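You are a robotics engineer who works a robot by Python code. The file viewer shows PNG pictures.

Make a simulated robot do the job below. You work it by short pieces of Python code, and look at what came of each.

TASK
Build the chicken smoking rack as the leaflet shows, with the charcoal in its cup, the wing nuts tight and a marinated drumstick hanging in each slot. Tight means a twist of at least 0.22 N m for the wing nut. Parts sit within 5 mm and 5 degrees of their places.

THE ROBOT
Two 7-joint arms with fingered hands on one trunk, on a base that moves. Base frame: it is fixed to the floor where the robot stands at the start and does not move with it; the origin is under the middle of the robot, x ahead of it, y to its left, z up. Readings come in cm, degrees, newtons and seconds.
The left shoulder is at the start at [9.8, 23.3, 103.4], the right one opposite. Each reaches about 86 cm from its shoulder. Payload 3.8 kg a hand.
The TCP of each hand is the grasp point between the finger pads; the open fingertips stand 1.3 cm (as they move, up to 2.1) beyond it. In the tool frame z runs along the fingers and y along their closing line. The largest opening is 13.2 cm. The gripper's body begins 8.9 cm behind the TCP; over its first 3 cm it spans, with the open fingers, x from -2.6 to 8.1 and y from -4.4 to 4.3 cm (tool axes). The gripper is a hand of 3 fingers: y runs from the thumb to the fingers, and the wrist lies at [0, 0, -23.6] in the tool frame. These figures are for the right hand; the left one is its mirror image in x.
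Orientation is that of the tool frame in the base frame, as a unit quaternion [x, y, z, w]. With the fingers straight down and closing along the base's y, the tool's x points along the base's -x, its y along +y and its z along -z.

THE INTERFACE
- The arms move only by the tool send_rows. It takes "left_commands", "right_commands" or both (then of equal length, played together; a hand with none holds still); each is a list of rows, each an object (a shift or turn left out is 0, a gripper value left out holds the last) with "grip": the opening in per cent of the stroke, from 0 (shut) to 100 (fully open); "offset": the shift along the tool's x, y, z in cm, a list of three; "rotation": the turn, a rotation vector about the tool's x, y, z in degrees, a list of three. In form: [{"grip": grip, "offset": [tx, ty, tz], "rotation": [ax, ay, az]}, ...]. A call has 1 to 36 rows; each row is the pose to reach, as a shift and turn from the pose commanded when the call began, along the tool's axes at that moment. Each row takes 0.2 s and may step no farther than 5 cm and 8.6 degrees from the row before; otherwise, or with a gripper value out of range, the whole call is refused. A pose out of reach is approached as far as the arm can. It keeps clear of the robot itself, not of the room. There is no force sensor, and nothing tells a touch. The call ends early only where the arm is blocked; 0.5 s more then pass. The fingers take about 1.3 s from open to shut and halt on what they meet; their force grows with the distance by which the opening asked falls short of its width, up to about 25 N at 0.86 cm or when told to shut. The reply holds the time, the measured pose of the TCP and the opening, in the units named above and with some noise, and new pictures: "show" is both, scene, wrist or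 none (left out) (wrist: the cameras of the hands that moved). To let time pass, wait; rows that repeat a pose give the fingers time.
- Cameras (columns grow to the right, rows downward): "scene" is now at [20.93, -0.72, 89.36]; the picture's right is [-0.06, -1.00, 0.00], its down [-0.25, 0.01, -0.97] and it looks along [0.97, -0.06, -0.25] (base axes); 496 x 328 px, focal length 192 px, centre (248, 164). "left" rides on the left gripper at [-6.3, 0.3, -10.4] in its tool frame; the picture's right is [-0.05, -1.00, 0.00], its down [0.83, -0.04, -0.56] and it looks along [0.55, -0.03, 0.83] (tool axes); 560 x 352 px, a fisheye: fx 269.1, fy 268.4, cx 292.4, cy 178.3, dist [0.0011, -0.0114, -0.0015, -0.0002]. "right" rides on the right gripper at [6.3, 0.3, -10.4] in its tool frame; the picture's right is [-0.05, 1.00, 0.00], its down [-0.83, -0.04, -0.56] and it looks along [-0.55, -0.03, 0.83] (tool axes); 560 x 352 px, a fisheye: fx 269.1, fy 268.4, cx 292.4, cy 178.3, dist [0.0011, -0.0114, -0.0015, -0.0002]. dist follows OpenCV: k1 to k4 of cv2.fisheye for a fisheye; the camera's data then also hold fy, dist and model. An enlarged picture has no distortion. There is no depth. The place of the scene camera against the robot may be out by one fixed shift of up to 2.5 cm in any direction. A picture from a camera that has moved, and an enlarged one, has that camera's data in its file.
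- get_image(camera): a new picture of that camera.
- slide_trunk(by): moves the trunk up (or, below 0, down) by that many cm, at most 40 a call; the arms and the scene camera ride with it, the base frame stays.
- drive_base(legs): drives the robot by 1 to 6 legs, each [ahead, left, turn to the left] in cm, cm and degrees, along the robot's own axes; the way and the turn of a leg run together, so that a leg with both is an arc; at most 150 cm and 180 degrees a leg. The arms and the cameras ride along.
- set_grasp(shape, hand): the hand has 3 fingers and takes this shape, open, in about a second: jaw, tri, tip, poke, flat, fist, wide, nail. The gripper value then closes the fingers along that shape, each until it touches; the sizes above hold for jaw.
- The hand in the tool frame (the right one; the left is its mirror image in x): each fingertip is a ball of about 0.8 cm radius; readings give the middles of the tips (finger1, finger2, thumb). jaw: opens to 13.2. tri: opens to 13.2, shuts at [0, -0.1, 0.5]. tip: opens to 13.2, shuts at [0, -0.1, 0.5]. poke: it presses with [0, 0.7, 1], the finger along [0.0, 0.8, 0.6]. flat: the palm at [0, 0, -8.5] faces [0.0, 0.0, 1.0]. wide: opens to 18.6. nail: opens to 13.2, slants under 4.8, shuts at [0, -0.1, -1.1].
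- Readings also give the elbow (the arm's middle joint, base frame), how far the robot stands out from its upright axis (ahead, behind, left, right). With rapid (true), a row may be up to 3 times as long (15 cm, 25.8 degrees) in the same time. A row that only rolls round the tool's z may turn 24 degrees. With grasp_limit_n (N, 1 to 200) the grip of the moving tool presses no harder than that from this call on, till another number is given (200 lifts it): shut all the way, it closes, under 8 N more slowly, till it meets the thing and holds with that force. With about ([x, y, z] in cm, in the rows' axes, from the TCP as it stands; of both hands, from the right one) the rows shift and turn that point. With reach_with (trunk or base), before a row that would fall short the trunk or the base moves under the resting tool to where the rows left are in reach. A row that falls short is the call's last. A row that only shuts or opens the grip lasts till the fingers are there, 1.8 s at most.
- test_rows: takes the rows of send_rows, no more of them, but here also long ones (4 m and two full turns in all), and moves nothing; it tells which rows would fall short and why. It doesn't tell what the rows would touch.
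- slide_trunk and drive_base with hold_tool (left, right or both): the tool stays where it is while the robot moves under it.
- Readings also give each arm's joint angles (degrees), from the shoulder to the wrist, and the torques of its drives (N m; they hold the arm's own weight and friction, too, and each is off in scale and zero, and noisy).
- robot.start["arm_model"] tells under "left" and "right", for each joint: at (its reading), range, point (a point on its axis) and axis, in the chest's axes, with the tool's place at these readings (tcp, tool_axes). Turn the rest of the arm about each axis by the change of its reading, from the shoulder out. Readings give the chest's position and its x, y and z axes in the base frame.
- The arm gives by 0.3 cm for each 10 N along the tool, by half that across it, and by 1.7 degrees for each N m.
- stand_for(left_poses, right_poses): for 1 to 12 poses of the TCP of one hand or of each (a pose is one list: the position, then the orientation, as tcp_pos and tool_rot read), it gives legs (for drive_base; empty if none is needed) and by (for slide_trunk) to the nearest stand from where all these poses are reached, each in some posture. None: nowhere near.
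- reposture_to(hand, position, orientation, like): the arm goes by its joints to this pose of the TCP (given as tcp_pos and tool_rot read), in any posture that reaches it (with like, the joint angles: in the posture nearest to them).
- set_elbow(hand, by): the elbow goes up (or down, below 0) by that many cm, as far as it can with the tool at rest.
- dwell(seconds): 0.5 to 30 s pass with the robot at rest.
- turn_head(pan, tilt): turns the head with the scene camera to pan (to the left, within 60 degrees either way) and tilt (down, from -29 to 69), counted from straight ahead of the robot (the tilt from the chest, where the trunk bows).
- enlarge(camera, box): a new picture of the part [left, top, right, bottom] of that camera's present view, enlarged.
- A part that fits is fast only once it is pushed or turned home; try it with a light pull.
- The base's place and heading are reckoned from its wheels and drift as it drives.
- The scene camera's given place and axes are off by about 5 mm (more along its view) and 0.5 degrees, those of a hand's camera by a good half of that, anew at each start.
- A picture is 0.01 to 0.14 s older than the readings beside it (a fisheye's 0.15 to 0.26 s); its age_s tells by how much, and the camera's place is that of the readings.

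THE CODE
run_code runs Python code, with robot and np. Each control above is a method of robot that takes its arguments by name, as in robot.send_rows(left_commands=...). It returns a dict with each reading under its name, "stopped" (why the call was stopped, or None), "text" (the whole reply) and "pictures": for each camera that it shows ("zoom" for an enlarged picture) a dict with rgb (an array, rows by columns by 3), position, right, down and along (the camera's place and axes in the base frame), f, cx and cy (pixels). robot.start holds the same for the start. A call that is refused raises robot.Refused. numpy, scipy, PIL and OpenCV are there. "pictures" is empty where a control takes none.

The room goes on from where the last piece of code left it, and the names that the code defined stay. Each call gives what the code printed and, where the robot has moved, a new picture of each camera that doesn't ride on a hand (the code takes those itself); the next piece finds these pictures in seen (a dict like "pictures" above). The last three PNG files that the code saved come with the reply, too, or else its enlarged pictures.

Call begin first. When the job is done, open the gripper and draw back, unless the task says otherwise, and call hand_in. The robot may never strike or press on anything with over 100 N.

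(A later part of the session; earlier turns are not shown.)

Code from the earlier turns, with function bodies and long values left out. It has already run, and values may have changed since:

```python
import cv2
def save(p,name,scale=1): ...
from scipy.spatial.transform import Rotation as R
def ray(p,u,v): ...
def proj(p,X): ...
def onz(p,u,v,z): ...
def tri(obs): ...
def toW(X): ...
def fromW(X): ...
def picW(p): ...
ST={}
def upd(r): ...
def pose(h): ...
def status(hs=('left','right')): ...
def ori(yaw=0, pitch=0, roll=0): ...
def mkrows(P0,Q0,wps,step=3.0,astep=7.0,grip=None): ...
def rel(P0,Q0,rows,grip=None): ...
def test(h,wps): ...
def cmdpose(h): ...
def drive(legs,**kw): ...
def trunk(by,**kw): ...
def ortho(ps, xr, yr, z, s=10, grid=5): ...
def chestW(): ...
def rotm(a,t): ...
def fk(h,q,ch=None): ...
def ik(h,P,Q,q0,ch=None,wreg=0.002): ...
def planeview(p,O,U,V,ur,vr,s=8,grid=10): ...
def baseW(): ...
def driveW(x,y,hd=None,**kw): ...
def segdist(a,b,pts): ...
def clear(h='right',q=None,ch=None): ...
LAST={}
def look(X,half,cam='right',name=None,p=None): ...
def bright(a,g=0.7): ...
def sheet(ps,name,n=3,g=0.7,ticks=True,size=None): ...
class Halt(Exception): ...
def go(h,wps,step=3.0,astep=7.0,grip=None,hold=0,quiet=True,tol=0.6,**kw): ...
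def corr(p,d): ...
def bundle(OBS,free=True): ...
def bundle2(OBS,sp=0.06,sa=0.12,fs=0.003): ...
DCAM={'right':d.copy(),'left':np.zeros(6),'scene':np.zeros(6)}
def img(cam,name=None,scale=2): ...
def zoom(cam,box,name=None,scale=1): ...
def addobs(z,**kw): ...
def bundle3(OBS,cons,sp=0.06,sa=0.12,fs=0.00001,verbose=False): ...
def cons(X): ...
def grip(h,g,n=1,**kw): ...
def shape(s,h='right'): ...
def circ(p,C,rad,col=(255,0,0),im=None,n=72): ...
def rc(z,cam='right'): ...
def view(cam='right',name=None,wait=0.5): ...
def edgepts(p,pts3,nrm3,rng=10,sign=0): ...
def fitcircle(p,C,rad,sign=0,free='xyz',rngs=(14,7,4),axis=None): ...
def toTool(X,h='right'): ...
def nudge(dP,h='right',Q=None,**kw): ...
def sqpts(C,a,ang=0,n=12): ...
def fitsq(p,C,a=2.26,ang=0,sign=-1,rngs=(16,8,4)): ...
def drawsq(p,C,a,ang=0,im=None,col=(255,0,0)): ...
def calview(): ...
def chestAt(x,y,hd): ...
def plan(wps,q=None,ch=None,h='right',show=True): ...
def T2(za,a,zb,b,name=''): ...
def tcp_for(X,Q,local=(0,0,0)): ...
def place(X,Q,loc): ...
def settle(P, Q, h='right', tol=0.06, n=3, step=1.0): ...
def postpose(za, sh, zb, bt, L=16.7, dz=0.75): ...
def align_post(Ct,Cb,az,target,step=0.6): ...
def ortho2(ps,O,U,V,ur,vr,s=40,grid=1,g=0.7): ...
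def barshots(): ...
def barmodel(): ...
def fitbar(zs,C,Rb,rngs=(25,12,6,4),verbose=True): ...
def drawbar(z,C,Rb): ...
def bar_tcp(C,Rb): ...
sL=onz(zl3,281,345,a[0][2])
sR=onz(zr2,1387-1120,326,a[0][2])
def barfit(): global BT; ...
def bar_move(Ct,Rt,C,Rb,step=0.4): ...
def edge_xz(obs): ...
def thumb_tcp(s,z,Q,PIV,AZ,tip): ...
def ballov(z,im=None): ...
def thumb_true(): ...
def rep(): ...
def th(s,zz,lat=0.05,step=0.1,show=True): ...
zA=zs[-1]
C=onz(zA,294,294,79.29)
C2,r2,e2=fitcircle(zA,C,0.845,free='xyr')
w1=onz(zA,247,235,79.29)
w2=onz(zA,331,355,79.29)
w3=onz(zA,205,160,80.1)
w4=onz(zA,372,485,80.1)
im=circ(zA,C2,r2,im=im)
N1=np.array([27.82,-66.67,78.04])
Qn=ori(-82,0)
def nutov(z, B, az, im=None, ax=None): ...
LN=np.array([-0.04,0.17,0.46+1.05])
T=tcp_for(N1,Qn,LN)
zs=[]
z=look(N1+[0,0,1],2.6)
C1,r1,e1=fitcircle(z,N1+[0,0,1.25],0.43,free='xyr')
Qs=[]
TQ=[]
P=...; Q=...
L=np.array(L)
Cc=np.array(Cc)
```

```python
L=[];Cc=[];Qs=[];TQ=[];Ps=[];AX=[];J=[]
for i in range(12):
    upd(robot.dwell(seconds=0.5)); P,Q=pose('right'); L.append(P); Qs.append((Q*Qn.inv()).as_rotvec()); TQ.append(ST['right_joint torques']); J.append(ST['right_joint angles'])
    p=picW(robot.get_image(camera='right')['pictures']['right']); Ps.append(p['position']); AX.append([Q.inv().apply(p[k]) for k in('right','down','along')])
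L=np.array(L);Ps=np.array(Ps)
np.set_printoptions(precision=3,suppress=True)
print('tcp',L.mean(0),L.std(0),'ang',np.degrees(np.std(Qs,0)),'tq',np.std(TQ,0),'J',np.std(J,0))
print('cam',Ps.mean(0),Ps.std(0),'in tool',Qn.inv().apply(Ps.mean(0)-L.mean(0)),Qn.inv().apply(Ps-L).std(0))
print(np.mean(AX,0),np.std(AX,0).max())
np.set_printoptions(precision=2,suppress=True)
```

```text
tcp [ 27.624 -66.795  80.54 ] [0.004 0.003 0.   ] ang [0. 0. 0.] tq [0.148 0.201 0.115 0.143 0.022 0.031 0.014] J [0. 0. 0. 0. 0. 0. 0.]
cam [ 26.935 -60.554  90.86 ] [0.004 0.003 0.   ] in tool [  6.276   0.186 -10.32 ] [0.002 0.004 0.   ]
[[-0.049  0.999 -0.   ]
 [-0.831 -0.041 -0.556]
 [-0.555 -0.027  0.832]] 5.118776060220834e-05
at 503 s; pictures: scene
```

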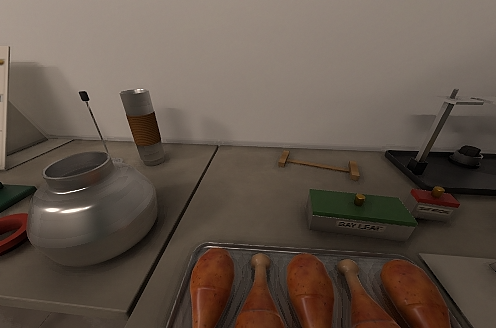

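```python
M_=np.array([[-0.0505,0.9987,0],[-0.8305,-0.042,-0.5555],[-0.555,-0.028,0.8315]]).T
u_,_,vt_=np.linalg.svd(M_); RCT=u_@vt_; CAMT=np.array([6.3,0.3,-10.4])
def truepose(p=None):
    r=(p or LAST['right'])['raw']; Rc=np.stack([r['right'],r['down'],r['along']],1)
    Q=R.from_matrix(Rc@RCT.T); return r['position']-Q.apply(CAMT),Q
def tp(z,p=None):
    P,Q=truepose(p); q=dict(z); q['position']=Q.inv().apply(z['position']-P)
    for k in('right','down','along'): q[k]=Q.inv().apply(z[k])
    return q
def tlook(Xt,half,name=None):
    P,Q=truepose(); return tp(look(P+Q.apply(Xt),half,name=name))
def tballs(z,im=None,rad=0.78):
    im=bright(z['rgb'],0.55).copy() if im is None else im
    for t in ST['right_fingertips']:
        Xw=np.array(t,float); dv=Xw-z['position']; dv/=np.linalg.norm(dv)
        tt=np.linspace(0,2*np.pi,36,endpoint=False); U=R.align_vectors([dv],[[0,0,1]])[0].apply(np.stack([np.cos(tt),np.sin(tt),0*tt],1))
        for u,v in proj(z,Xw+rad*U): cv2.circle(im,(int(u),int(v)),1,(255,255,0),-1)
    return im
def tnut(z,C0,tries=1):
    # hub top centre in the tool frame from the hole (0.43) and the hub (0.84)
    C1,r1,e1=fitcircle(z,C0,0.43,free='xyz'); return C1,e1
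view(); z=tlook([0,0.1,1.2],3.6)
C,e=tnut(z,[0.0,0.2,1.25]); print(C,e, fitcircle(z,[C[0],C[1],1.25],0.43,free='xyr'))
save(tballs(z,circ(z,C,0.43)),'s.png',2); print(ST['right_fingertips'])
```

```text
[0.1  0.34 1.16] 0.04288425539070731 (array([0.05, 0.34, 1.25]), np.float64(0.43336021489028365), 0.03773731180552)
[[1.16, 2.26, 0.46], [-1.24, 2.32, 0.48], [0.02, -2.37, 0.44]]
at 504 s; pictures: scene, s.png
```

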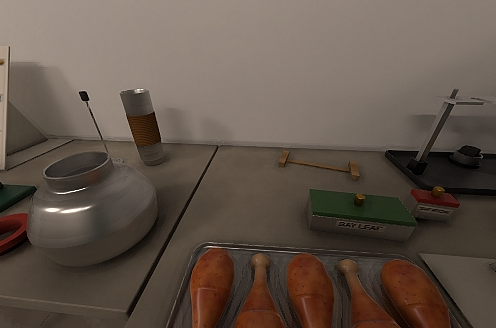

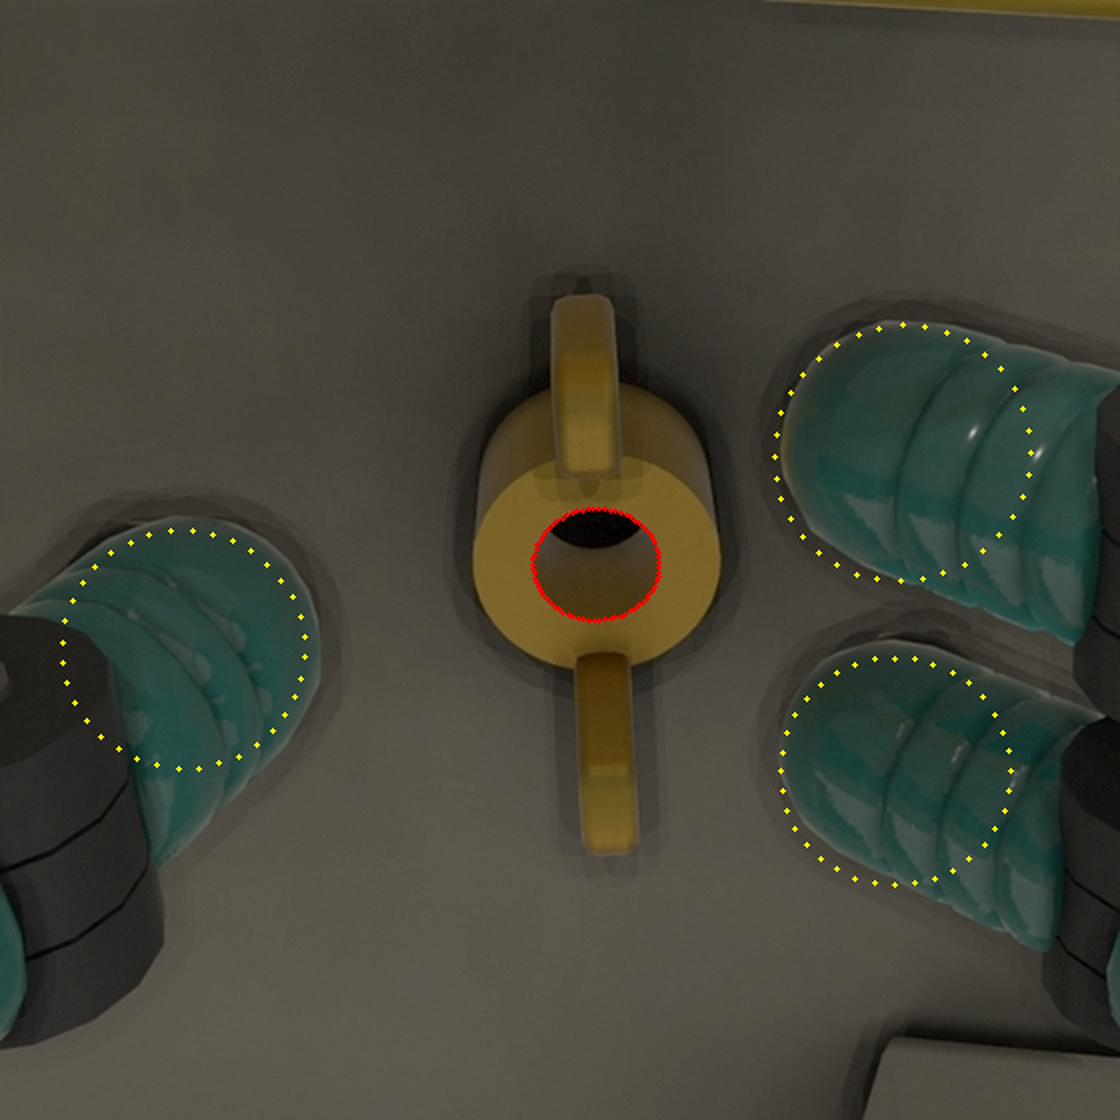

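```python
def tmove(d,step=0.5,**kw):
    P0,Q0=cmdpose('right'); return go('right',[(P0+Q0.apply(d),Q0)],step=step,hold=1,**kw)
tmove([0.03,0.08,0.85],step=0.3)
zs=[]
view(); z=tlook([0,0.1,0.5],3.2); C,e=tnut(z,[0.05,0.25,0.33]); print(C,e); zs.append(tballs(z,circ(z,C,0.43)))
print(grip('right',0,grasp_limit_n=6))
view(); z=tlook([0,0.1,0.5],3.2); C,e=tnut(z,C); print(C,e); zs.append(tballs(z,circ(z,C,0.43)))
print(ST['right_fingertips'],ST['right_grip_width'])
sheet(zs,'s.png',n=2,g=1)
```

```text
[0.06 0.24 0.32] 0.028931461415513345
0.82
[0.05 0.28 0.31] 0.24369779059509805
[[1.19, 1.08, 0.44], [-1.22, 1.22, 0.58], [0.04, -1.32, 0.4]] 0.81
at 507 s; pictures: scene, s.png
```

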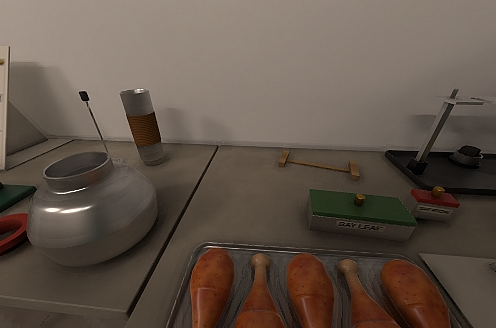

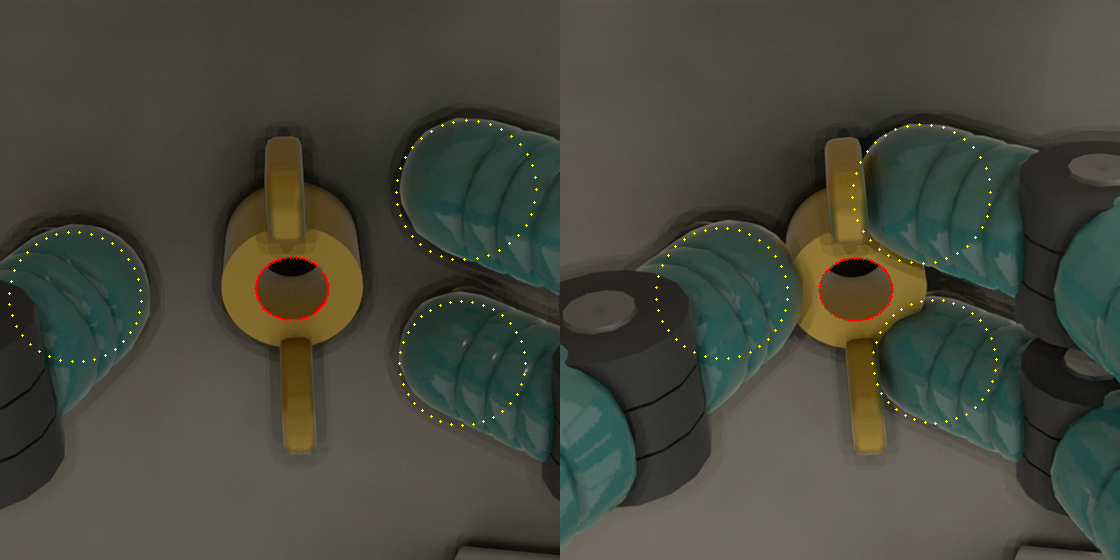

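```python
zs=[]
z0=z
tmove([0,0,-1.6],step=0.4)
view(); z=tlook([0,0.1,0.5],2.4); C,e=tnut(z,C); print(C,e); zs.append(circ(z,C,0.43))
tmove([0,0,-4],step=1.0)
view(wait=1.5); z=tlook([0,0.1,0.5],2.4); C,e=tnut(z,C); print(C,e); 
im=circ(z,C,0.43); im=circ(z,C+[0,0,1.25],0.43,col=(0,255,0),im=im); zs.append(im)
print(ST['right_fingertips'],ST['right_grip_width'])
sheet(zs,'s.png',n=2,g=1)
```

```text
[0.07 0.28 0.29] 0.2770816400782836
[0.07 0.28 0.29] 0.4889534666831375
[[1.19, 1.08, 0.44], [-1.22, 1.22, 0.58], [0.04, -1.32, 0.4]] 0.82
at 512 s; pictures: scene, s.png
```

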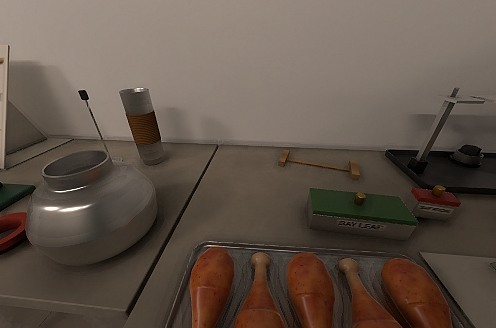

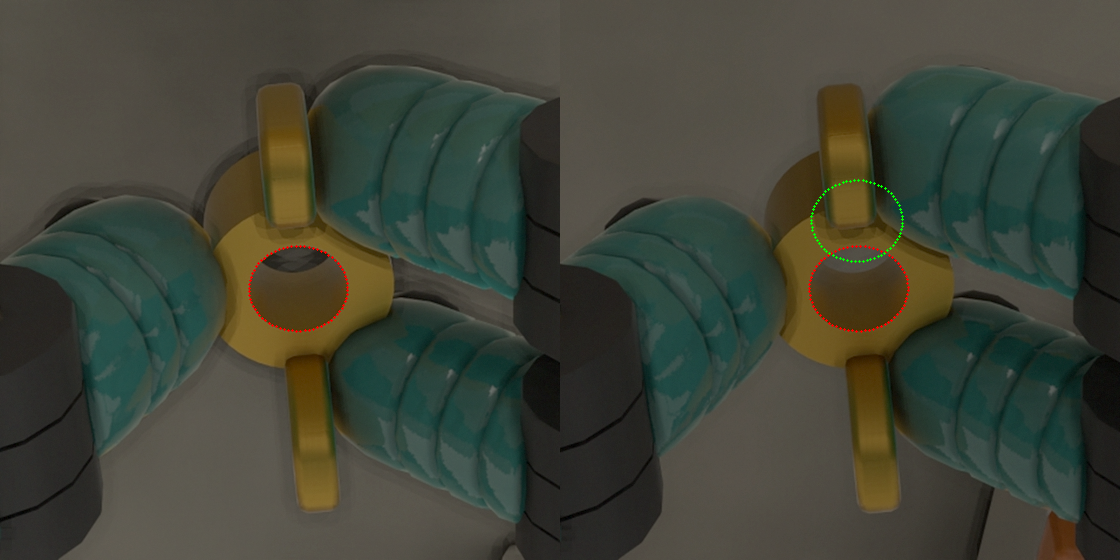

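```python
NT=np.array([0.06,0.28,0.30])   # hub top in the tool frame
print(sL,sR)
P,Q=cmdpose('right')
S=np.array([44.77,-49.36,97.13])
q=plan([([P[0],P[1],103],Qn),([S[0],S[1],103],ori(-60))]+[([S[0],S[1],99],ori(y)) for y in (0,60,80)])
q=plan([([S[0],S[1],98],ori(y)) for y in (0,-60,-120,-180,-240)],q=q)
```

```text
[ 44.79 -49.38  97.11] [ 44.69 -80.33  97.11]
[ 27.7 -66.9 103. ] q [ 66. 145. -89. 105. 120. -69.  -3.] err 0.0 clr [20.8  8.2  4.9  5.5] elbow [ -0.8 -66.5 135.7] wrist [ 27.7 -66.9 126.6]
[ 44.8 -49.4 103. ] q [ 71. 108. -70.  86. 108. -85.   0.] err 0.0 clr [17.  19.2  8.3 11.5] elbow [ 17.7 -62.  128.3] wrist [ 44.8 -49.4 126.6]
[ 44.8 -49.4  99. ] q [ 68. 107. -73.  87. 108. -79. -59.] err 0.0 clr [16.5 18.2 22.  17.8] elbow [ 18.1 -61.9 127.6] wrist [ 44.8 -49.4 122.6]
[ 44.8 -49.4  99. ] q [  67.  107.  -72.   87.  108.  -79. -119.] err 0.0 clr [16.5 18.2 22.  18. ] elbow [ 18.1 -61.9 127.6] wrist [ 44.8 -49.3 122.6]
[ 44.8 -49.4  99. ] q [  67.  107.  -72.   87.  108.  -79. -139.] err 0.0 clr [16.4 18.2 22.  21.8] elbow [ 18.1 -61.9 127.6] wrist [ 44.8 -49.3 122.6]
[ 44.8 -49.4  98. ] q [ 67. 106. -73.  87. 108. -77. -59.] err 0.0 clr [16.3 17.9 22.  17.5] elbow [ 18.2 -61.8 127.4] wrist [ 44.8 -49.4 121.6]
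[ 44.8 -49.4  98. ] q [ 67. 106. -74.  87. 108. -77.   1.] err 0.0 clr [16.3 17.9 22.  17.7] elbow [ 18.2 -61.8 127.4] wrist [ 44.8 -49.4 121.6]
[ 44.8 -49.4  98. ] q [ 68. 106. -75.  87. 108. -77.  61.] err 0.0 clr [16.3 17.9 22.  22.1] elbow [ 18.2 -61.8 127.5] wrist [ 44.8 -49.4 121.6]
[ 44.8 -49.4  98. ] q [ 69. 106. -75.  87. 108. -77. 121.] err 0.0 clr [16.4 17.9 22.  28.2] elbow [ 18.2 -61.8 127.5] wrist [ 44.8 -49.4 121.6]
[ 44.8 -49.4  98. ] q [ 129.  101. -146.   80.  118.  -70.  171.] err 1.72 clr [16.4 17.9 22.  28.2] elbow [ 19.3 -59.2 130.8] wrist [ 46.4 -50.4 121.5]
at 512 s; pictures: none, as the robot has not moved
```

```python
go('right',[([P[0]+2,P[1],90],Qn),([P[0]+4,P[1]+2,104],Qn),([S[0],S[1],104],ori(-40))],step=2.5,astep=5)
def over(S,yaw,zt,loc=None):
    Q=ori(yaw); loc=NT if loc is None else loc
    d=Q.apply([loc[0],loc[1],0]); return np.array([S[0]-d[0],S[1]-d[1],zt]),Q
go('right',[over(S,0,101.7)],step=1.5,astep=6,hold=1)
view('right','a0.png'); z=tlook([0,0.2,2.5],3.5); save(bright(z['rgb'],0.7),'s.png',2)
status(['right'])
```

```text
t 518.0 base [-18.59 -20.39] 34.7 chest [-20.19 -21.57 118.21] trunk [-48.0, 0.1]
right [ 44.58 -49.5  101.67] x [-1. -0. -0.] y [-0.  1. -0.] z [ 0. -0. -1.] w 0.74 jaw
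   q [67.3, 107.6, -68.6, 86.1, 107.9, -82.7, -59.8] elbow [ 17.54 -62.21 128.03] tq [7.93, 9.35, 5.61, -1.73, -0.02, -0.1, 0.01]
at 518 s; pictures: scene, a0.png, s.png
```

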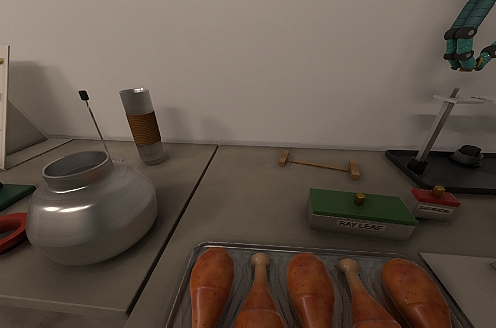

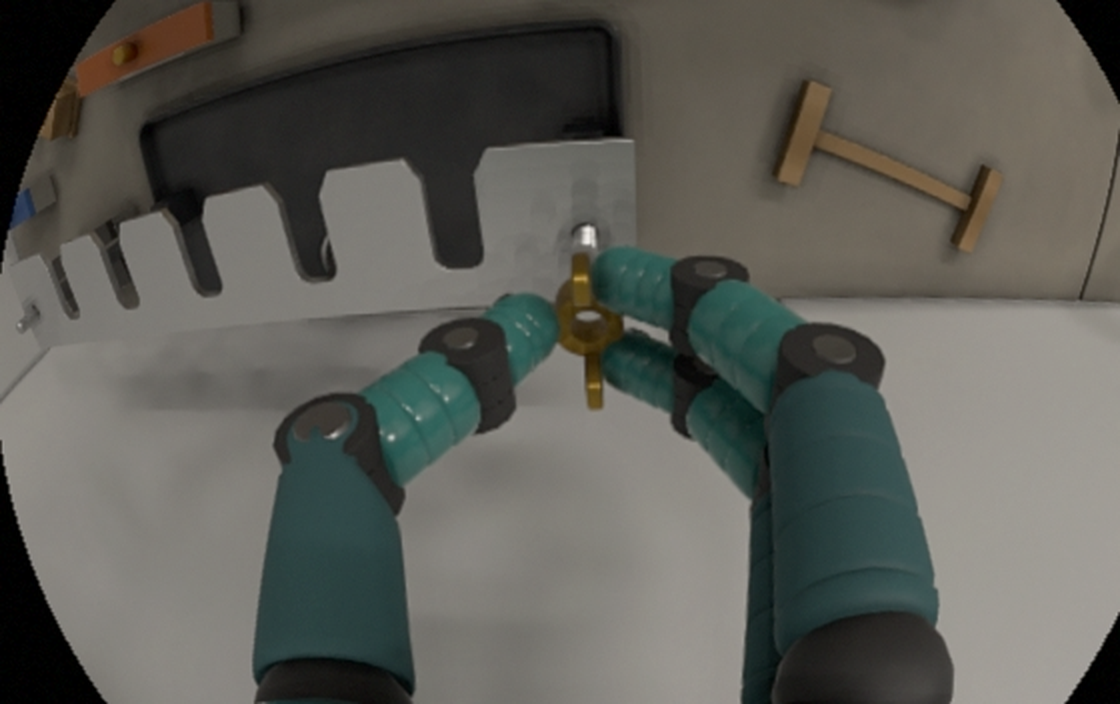

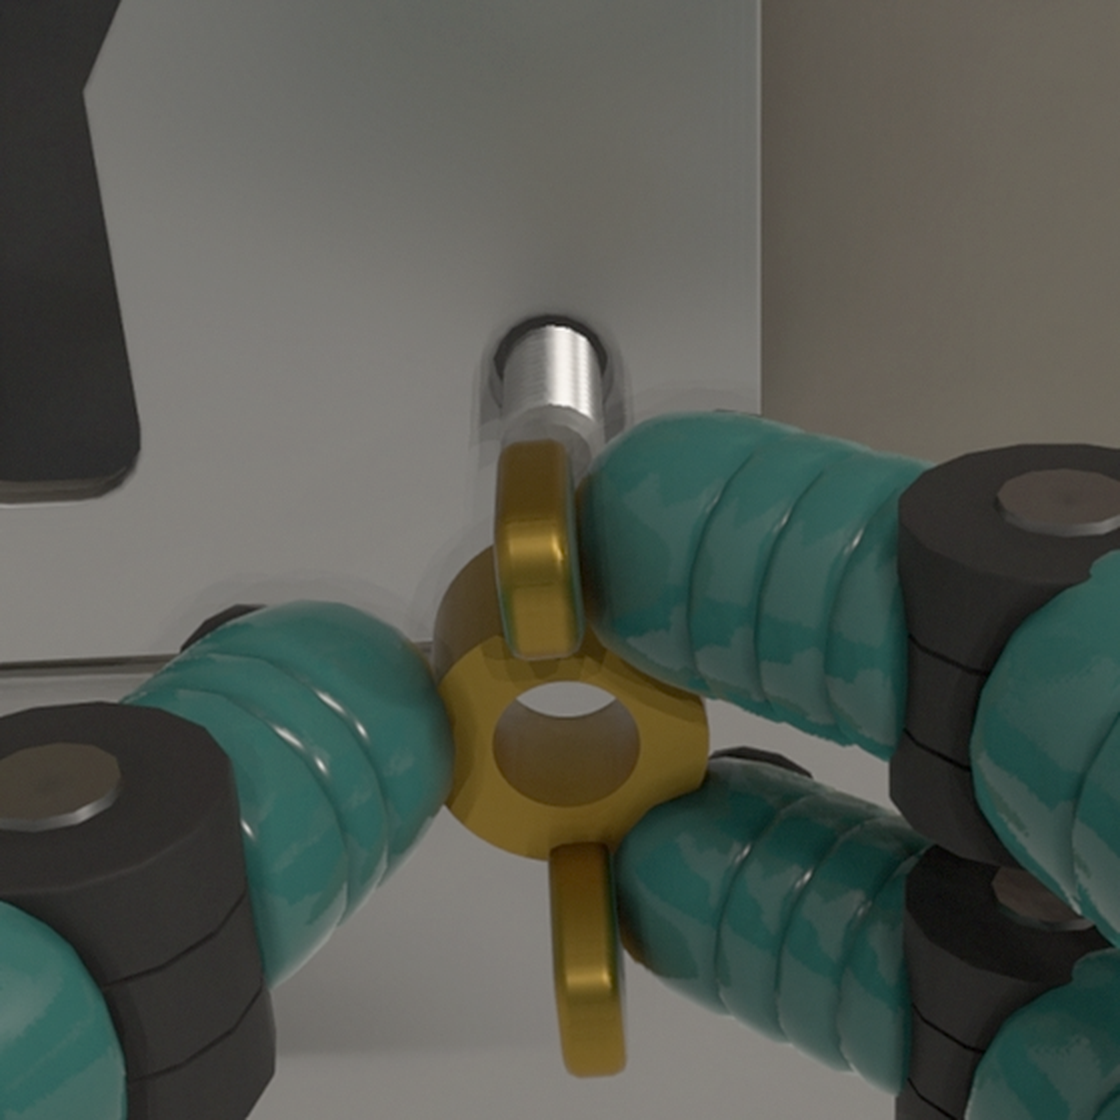

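```python
def studoff(z,zt):
    ztop=zt-S[2]
    C,r,e=fitcircle(z,[NT[0],NT[1],ztop+1.7],0.5,free='xyr',rngs=(10,5,3))
    return C,r,e
print(onz(z,276,228,4.57),onz(z,275.5,183.5,6.27))
zs=[]
z=tlook([0.06,0.28,5.2],1.6); C,r,e=studoff(z,101.7); print(C,r,e); zs.append(circ(z,[NT[0],NT[1],4.57],0.4,im=circ(z,[NT[0],NT[1],6.27],0.5,col=(0,255,0),n=24),n=24))
go('right',[over(S,y,101.7) for y in (30,60,90)],step=1.5,astep=8,hold=1)
view(); z=tlook([0.06,0.28,5.2],1.6); C,r,e=studoff(z,101.7); print(C,r,e); zs.append(circ(z,[NT[0],NT[1],4.57],0.4,im=circ(z,[NT[0],NT[1],6.27],0.5,col=(0,255,0),n=24),n=24))
r=upd(robot.turn_head(pan=-55,tilt=15))
view('scene'); zs.append(look(S+[0,0,1.5],5,cam='scene'))
sheet(zs,'s.png',g=0.9)
```

```text
[0.04 0.16 4.57] [0.08 0.16 6.27]
[0.03 0.22 6.27] 0.4392774280192862 0.9568302831890438
[0.06 0.25 6.27] 0.5213715909476949 1.2571868727981046
at 523 s; pictures: scene, s.png
```

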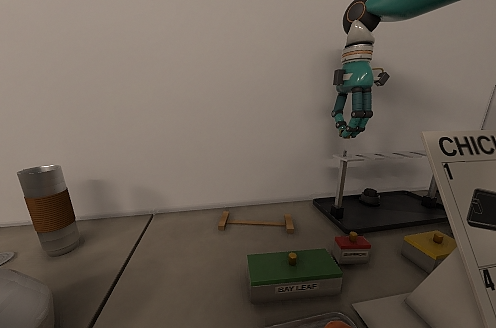

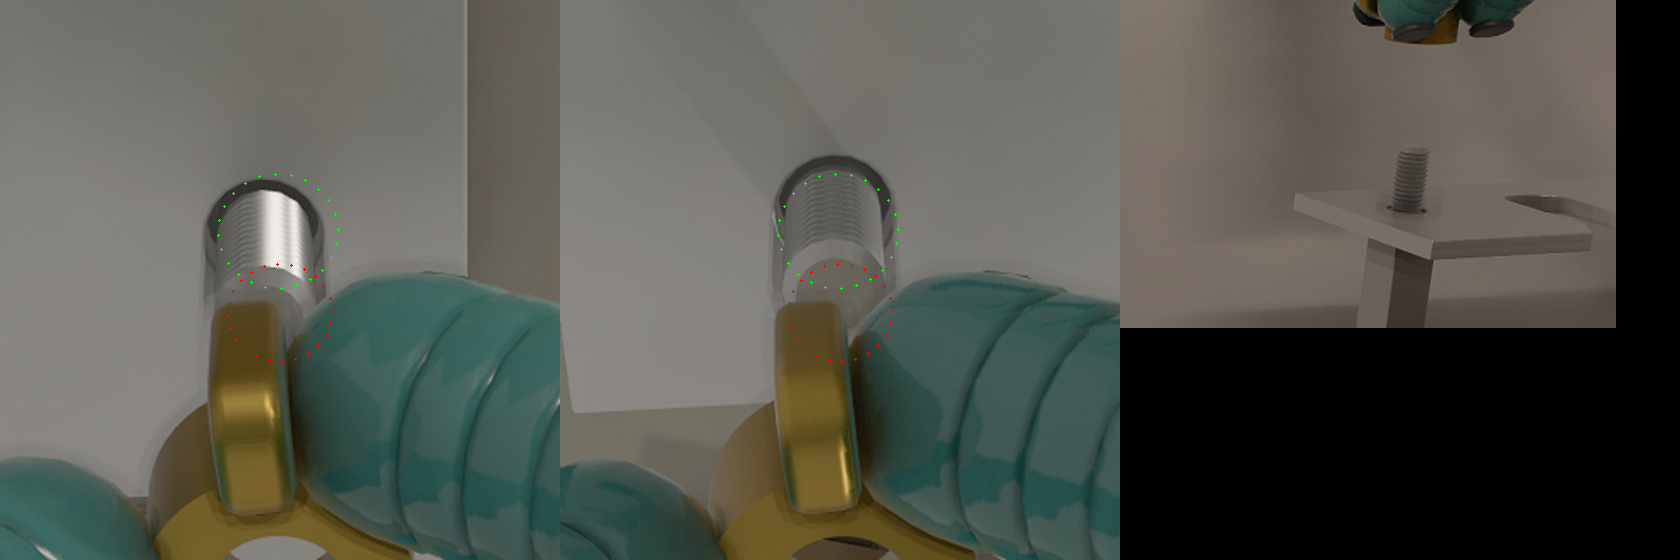

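```python
S=np.array([44.80,-49.48,97.13])
def both(half=2.2,hs=2.5,dz=0.6):
    view(); z=tlook([0.06,0.28,1.2],half); view('scene',wait=0); s=look(S+SOFF+[0,0,dz],hs,cam='scene'); return z,s
SOFF=np.zeros(3)
zs=[]
go('right',[over(S,90,100.2)],step=0.5,hold=1)
z,s=both(); zs+=[z,s]
go('right',[over(S,90,98.9)],step=0.3,hold=1)
z,s=both(); zs+=[z,s]
sheet(zs,'s.png',n=2,g=0.7); print(ST['right_joint torques'],ST['right_grip_width'])
```

```text
[8.16, 10.72, 5.65, -1.92, -0.09, -0.06, 0.02] 0.7
at 526 s; pictures: scene, s.png
```

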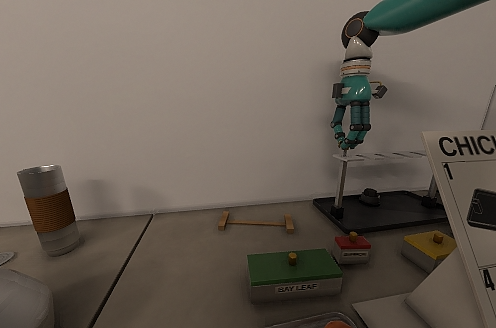

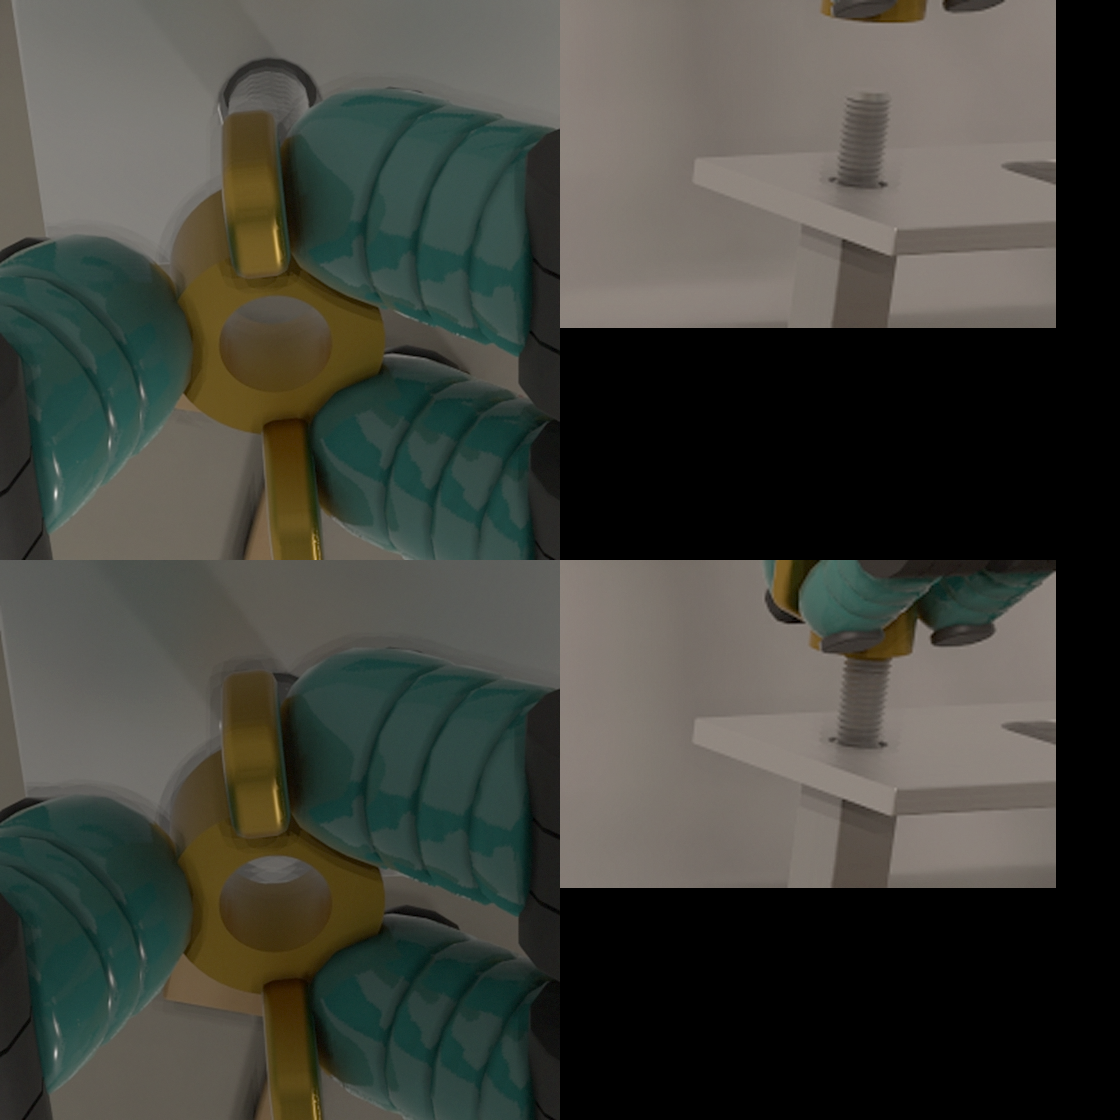

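```python
def tq(n=4):
    L=[]
    for i in range(n): upd(robot.dwell(seconds=0.5)); L.append(ST['right_joint torques'])
    return np.mean(L,0)
zs=[]
print(tq())
for zt in (98.78,98.66,98.54):
    go('right',[over(S,90,zt)],step=0.06,hold=1)
    z,s=both(); zs+=[z,s]; C,e=tnut(z,NT); print(zt,C,e,tq(3),ST['right_grip_width'])
sheet(zs[0::2]+zs[1::2],'s.png',n=3,g=0.7)
```

```text
[ 7.87 10.33  5.65 -1.61 -0.08 -0.07  0.01]
98.78 [0.06 0.3  0.29] 0.4843679499481038 [ 7.87 10.43  5.49 -1.8  -0.05 -0.07 -0.01] 0.73
98.66 [0.04 0.3  0.32] 0.49540088444636854 [ 8.24 10.43  5.58 -1.51 -0.   -0.05  0.01] 0.73
98.54 [0.05 0.3  0.31] 0.4820884831973417 [ 8.26 10.65  5.56 -1.77 -0.04 -0.02 -0.01] 0.84
at 537 s; pictures: scene, s.png
```

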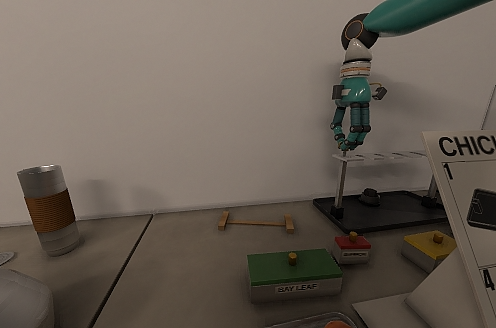

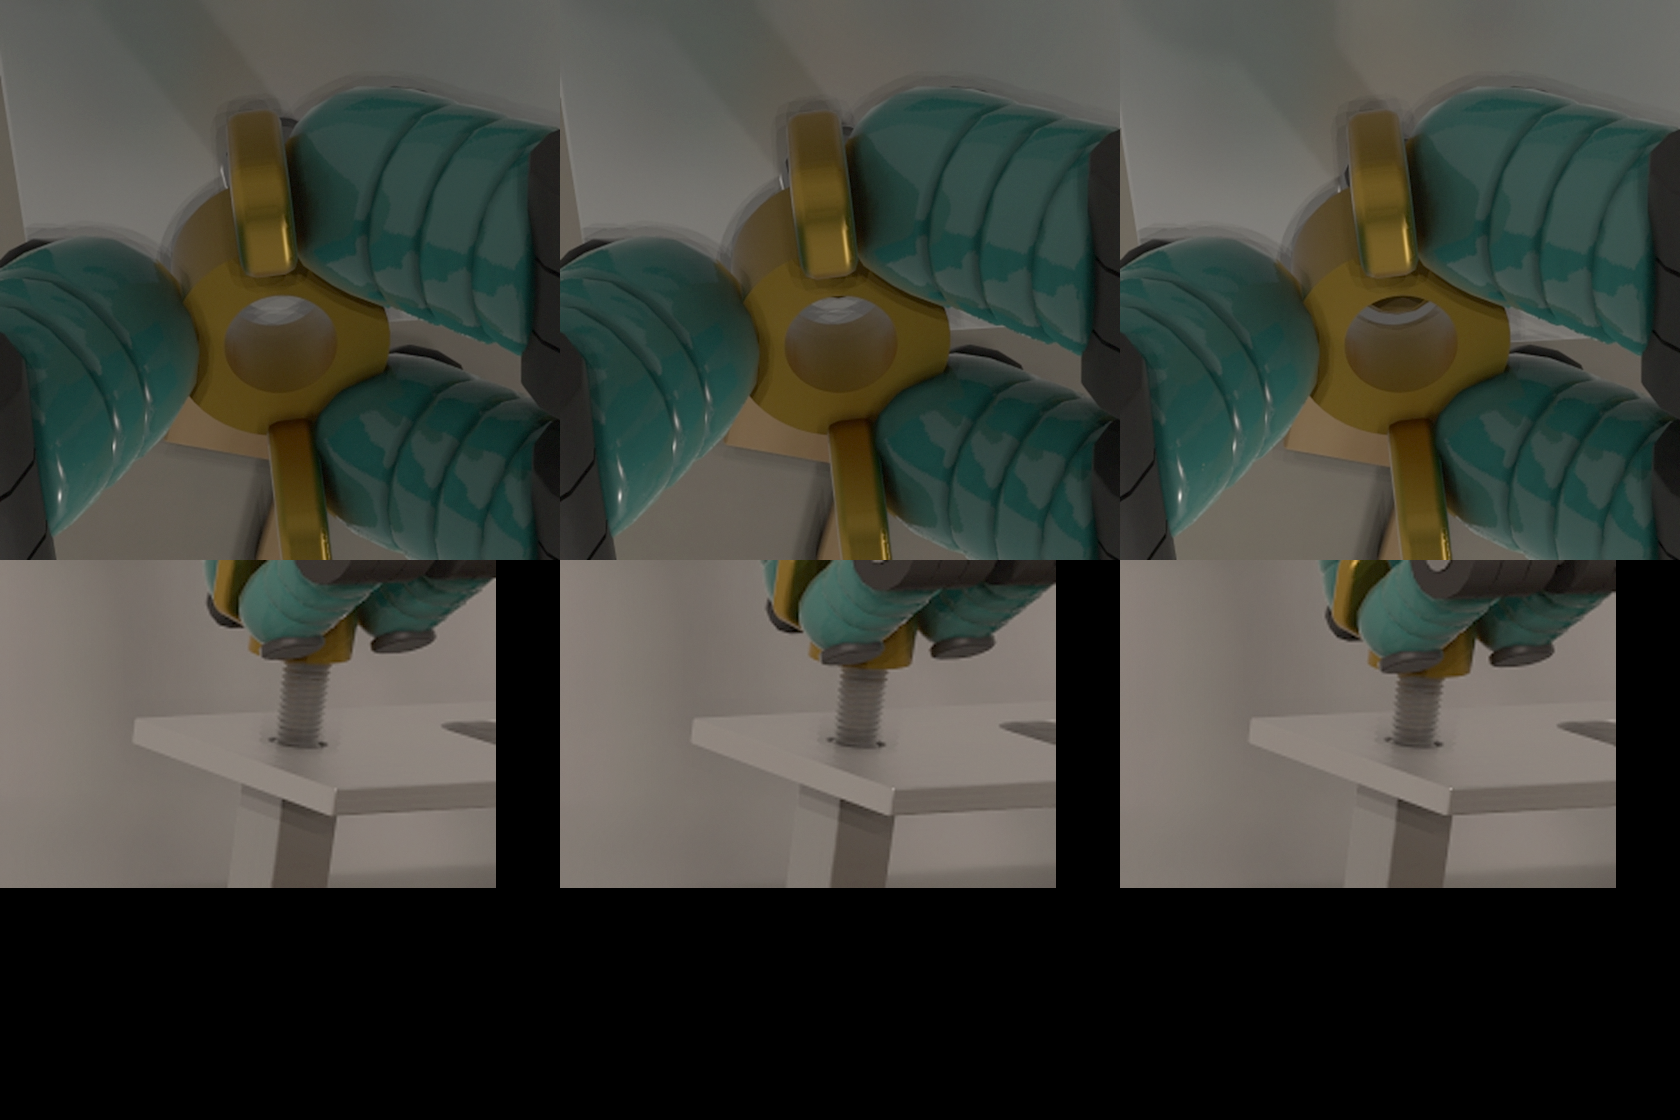

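```python
SBOX=None
def sidez():
    global SBOX
    p=view('scene',wait=0)
    if SBOX is None:
        u,v=proj(p,S+[0,0,-0.2]); SBOX=[round(u-12),round(v-8),round(u+12),round(v+8)]
    return zoom('scene',SBOX)
def both(half=2.2):
    view(); z=tlook([0.06,0.28,0.6],half); return z,sidez()
zs=[]
for zt in (98.42,98.30,98.18):
    go('right',[over(S,90,zt)],step=0.06,hold=1)
    z,s=both(); zs+=[z,s]; C,e=tnut(z,NT); t=tq(3); print(zt,C,round(e,2),t,ST['right_grip_width'],pose('right')[0])
    if t[1]<9.3 or t[0]<6.5 or C[2]<0.2: break
sheet(zs[0::2]+zs[1::2],'s.png',n=len(zs)//2,g=0.7)
```

```text
98.42 [0.06 0.26 0.26] 0.21 [ 8.23 10.32  5.54 -1.75 -0.07 -0.03  0.  ] 0.77 [ 44.97 -49.28  98.39]
right at [ 45.03 -49.12  98.17] err [-0.05  0.3  -0.13] ang [ 0.11  0.04 -0.11] w 0.77
98.3 [-0.03  0.27  0.43] 0.51 [ 7.93 10.4   5.4  -1.7  -0.   -0.05 -0.  ] 0.76 [ 45.03 -49.12  98.17]
98.18 [0.06 0.28 0.27] 0.46 [ 8.1  10.46  5.56 -1.79 -0.06  0.01  0.02] 0.88 [ 45.   -49.29  98.18]
at 545 s; pictures: scene, s.png
```

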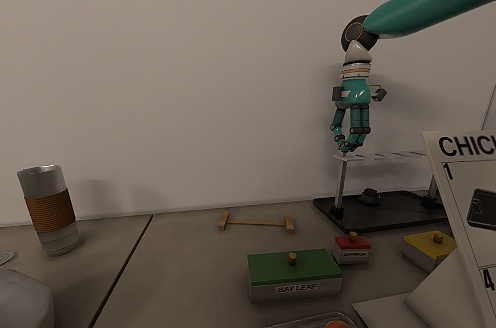

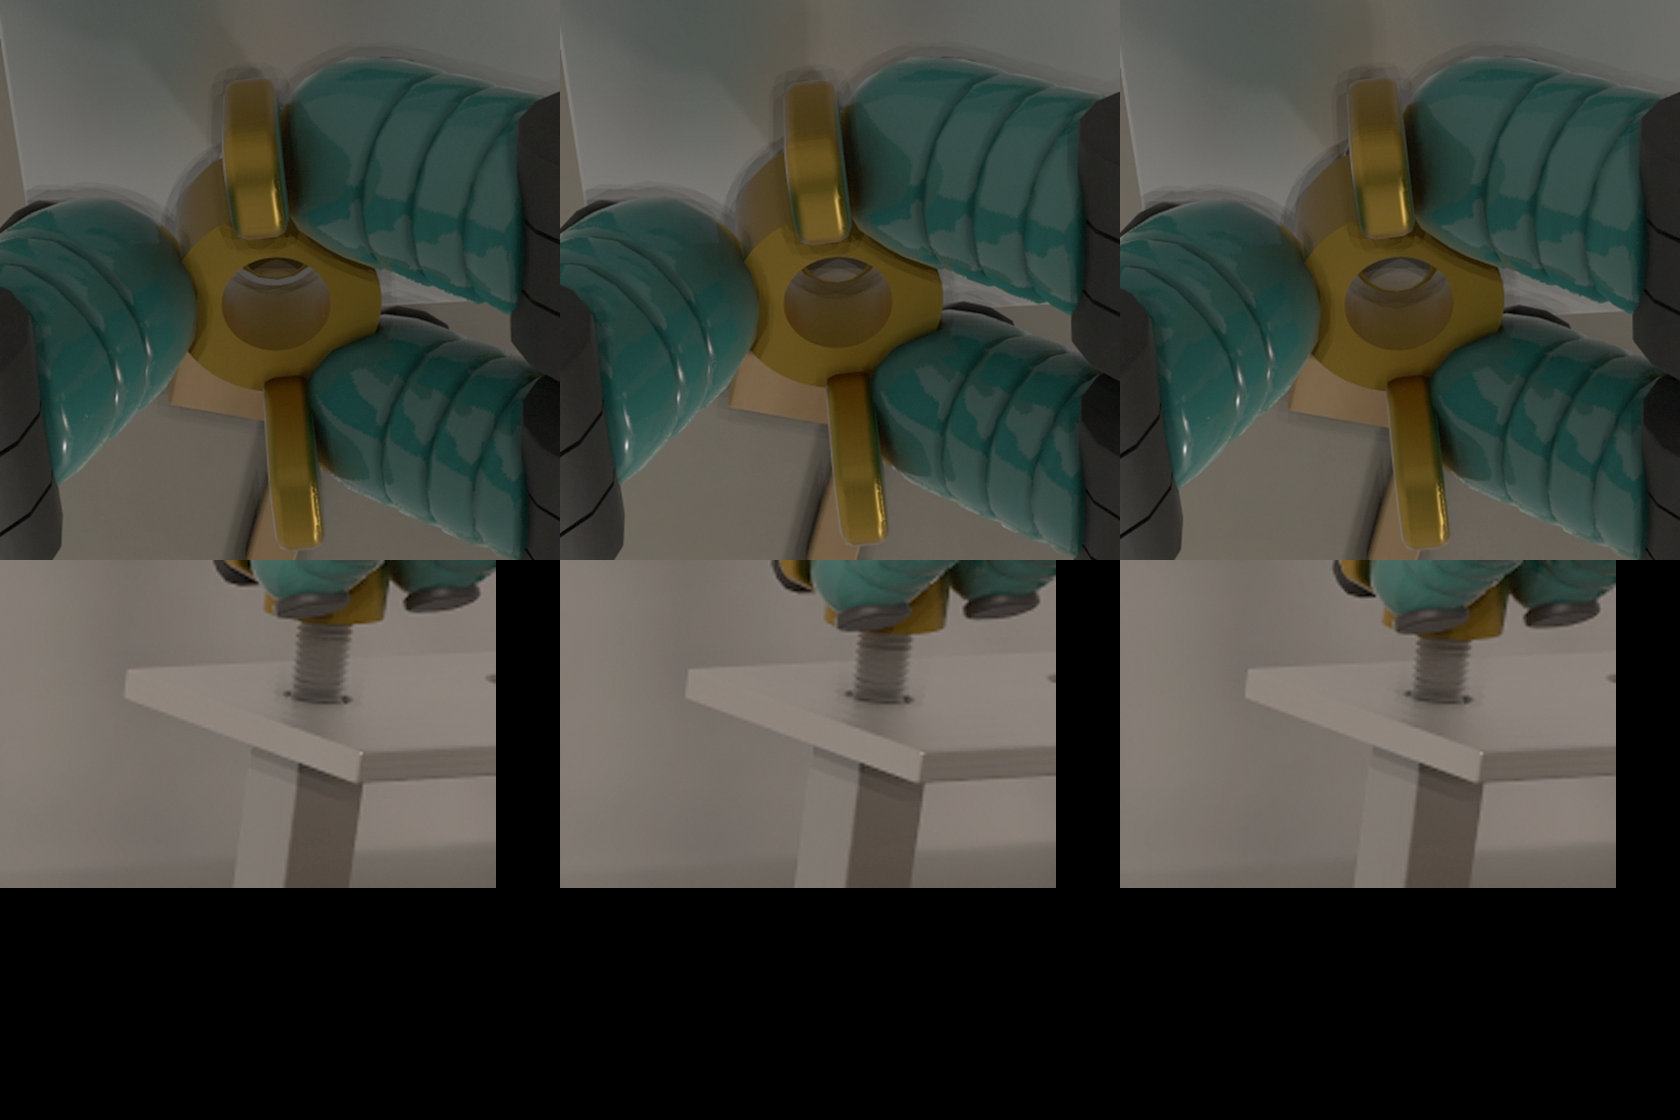

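```python
zs=[]
for zt in (98.04,97.90,97.76,97.62):
    go('right',[over(S,90,zt)],step=0.07,hold=1)
    z,s=both(); zs+=[z,s]; C,e=tnut(z,NT); t=tq(2); print(zt,C,round(e,2),t,ST['right_grip_width'],pose('right')[0])
    if t[1]<9.5 or t[0]<7.0 or C[2]<0.2: break
sheet(zs[0::2]+zs[1::2],'s.png',n=len(zs)//2,g=0.7,size=480)
```

```text
98.04 [0.07 0.28 0.25] 0.41 [ 7.97 10.45  5.61 -1.73 -0.04 -0.06  0.01] 0.88 [ 45.01 -49.33  98.07]
97.9 [0.06 0.28 0.26] 0.39 [ 8.19 10.52  5.42 -1.71 -0.06 -0.06  0.01] 0.88 [ 44.95 -49.18  97.89]
97.76 [0.06 0.28 0.26] 0.38 [ 8.1  10.65  5.6  -1.63 -0.03 -0.04 -0.03] 0.88 [ 44.94 -49.26  97.8 ]
97.62 [0.05 0.27 0.28] 0.21 [ 8.05 10.68  5.39 -1.68 -0.07 -0.03  0.  ] 0.78 [ 44.98 -49.3   97.6 ]
at 554 s; pictures: scene, s.png
```

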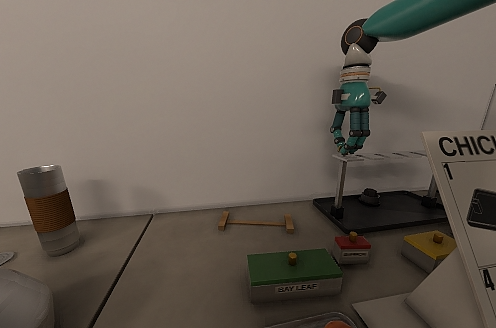

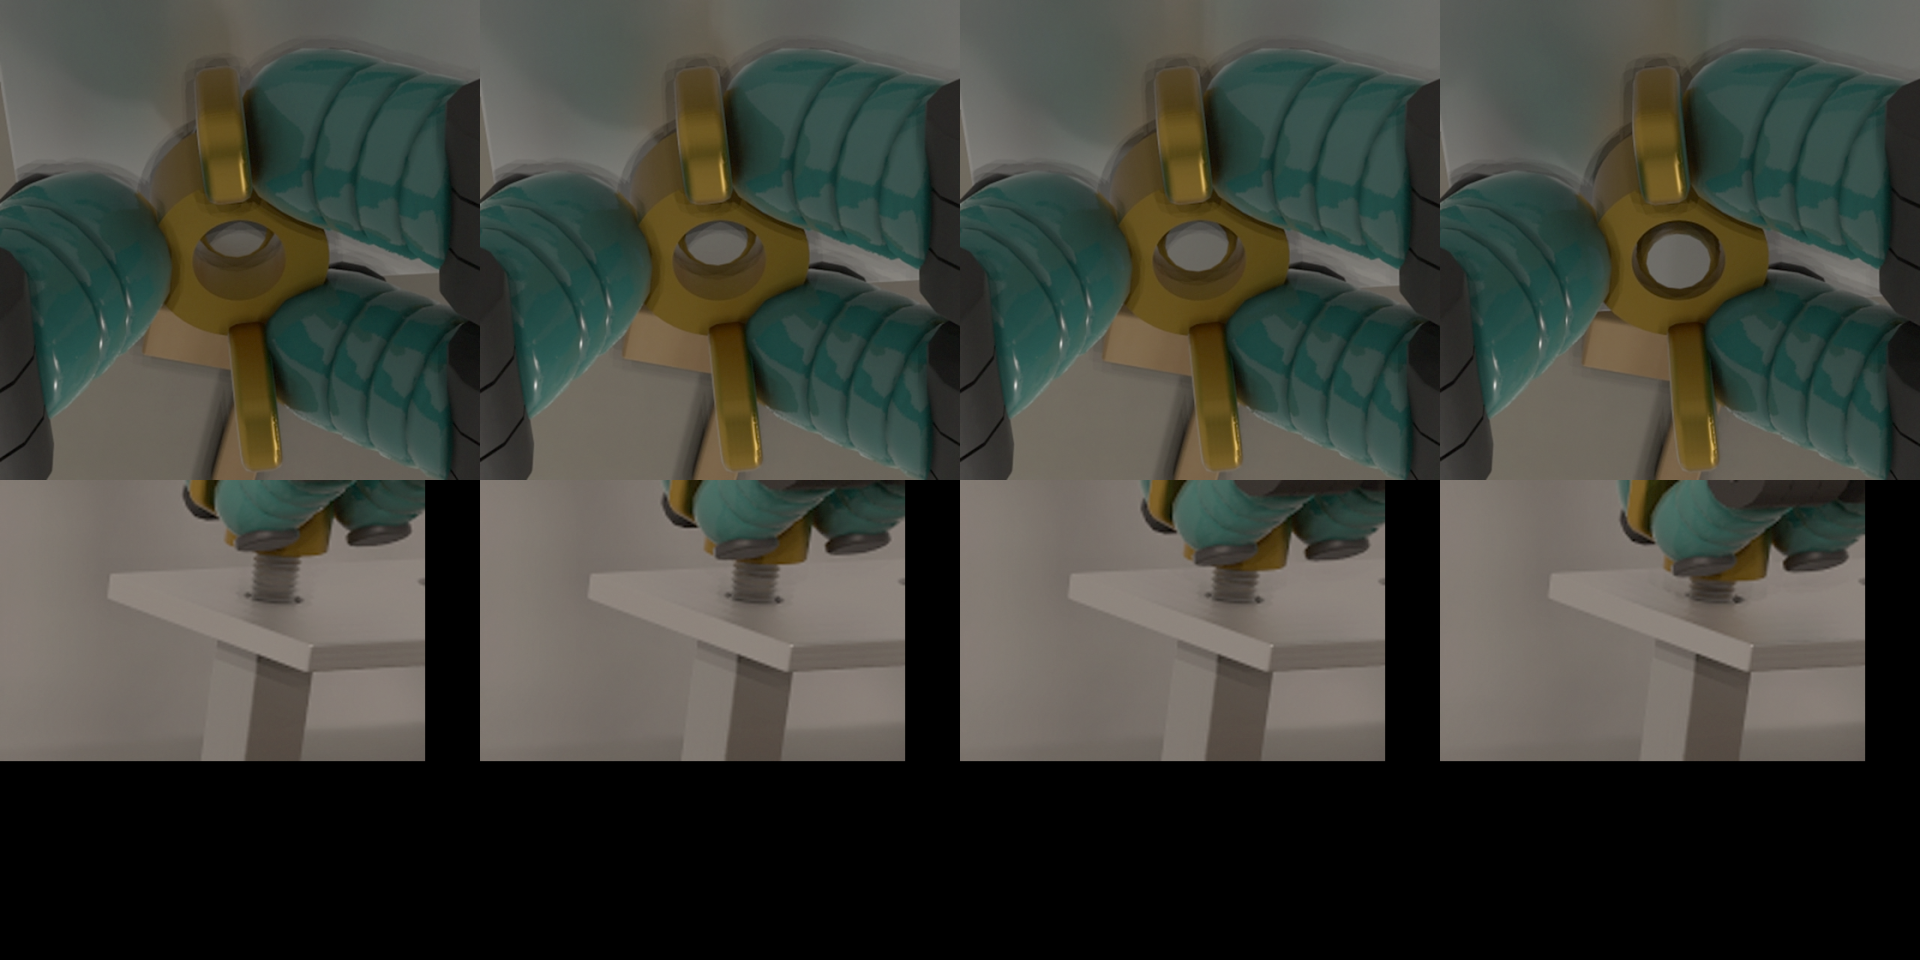

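```python
zs=[]
for zt in (97.52,97.42,97.32,97.22):
    go('right',[over(S,90,zt)],step=0.05,hold=1)
    z,s=both(); zs+=[z,s]; t=tq(3); print(zt,t,ST['right_grip_width'],pose('right')[0])
    if t[1]<9.8 or t[0]<7.3: break
sheet(zs[0::2]+zs[1::2],'s.png',n=len(zs)//2,g=0.7,size=480)
```

```text
97.52 [ 7.07 10.06  4.99 -1.43 -0.03 -0.01  0.01] 0.77 [ 44.97 -49.29  97.57]
at 556 s; pictures: scene, s.png
```

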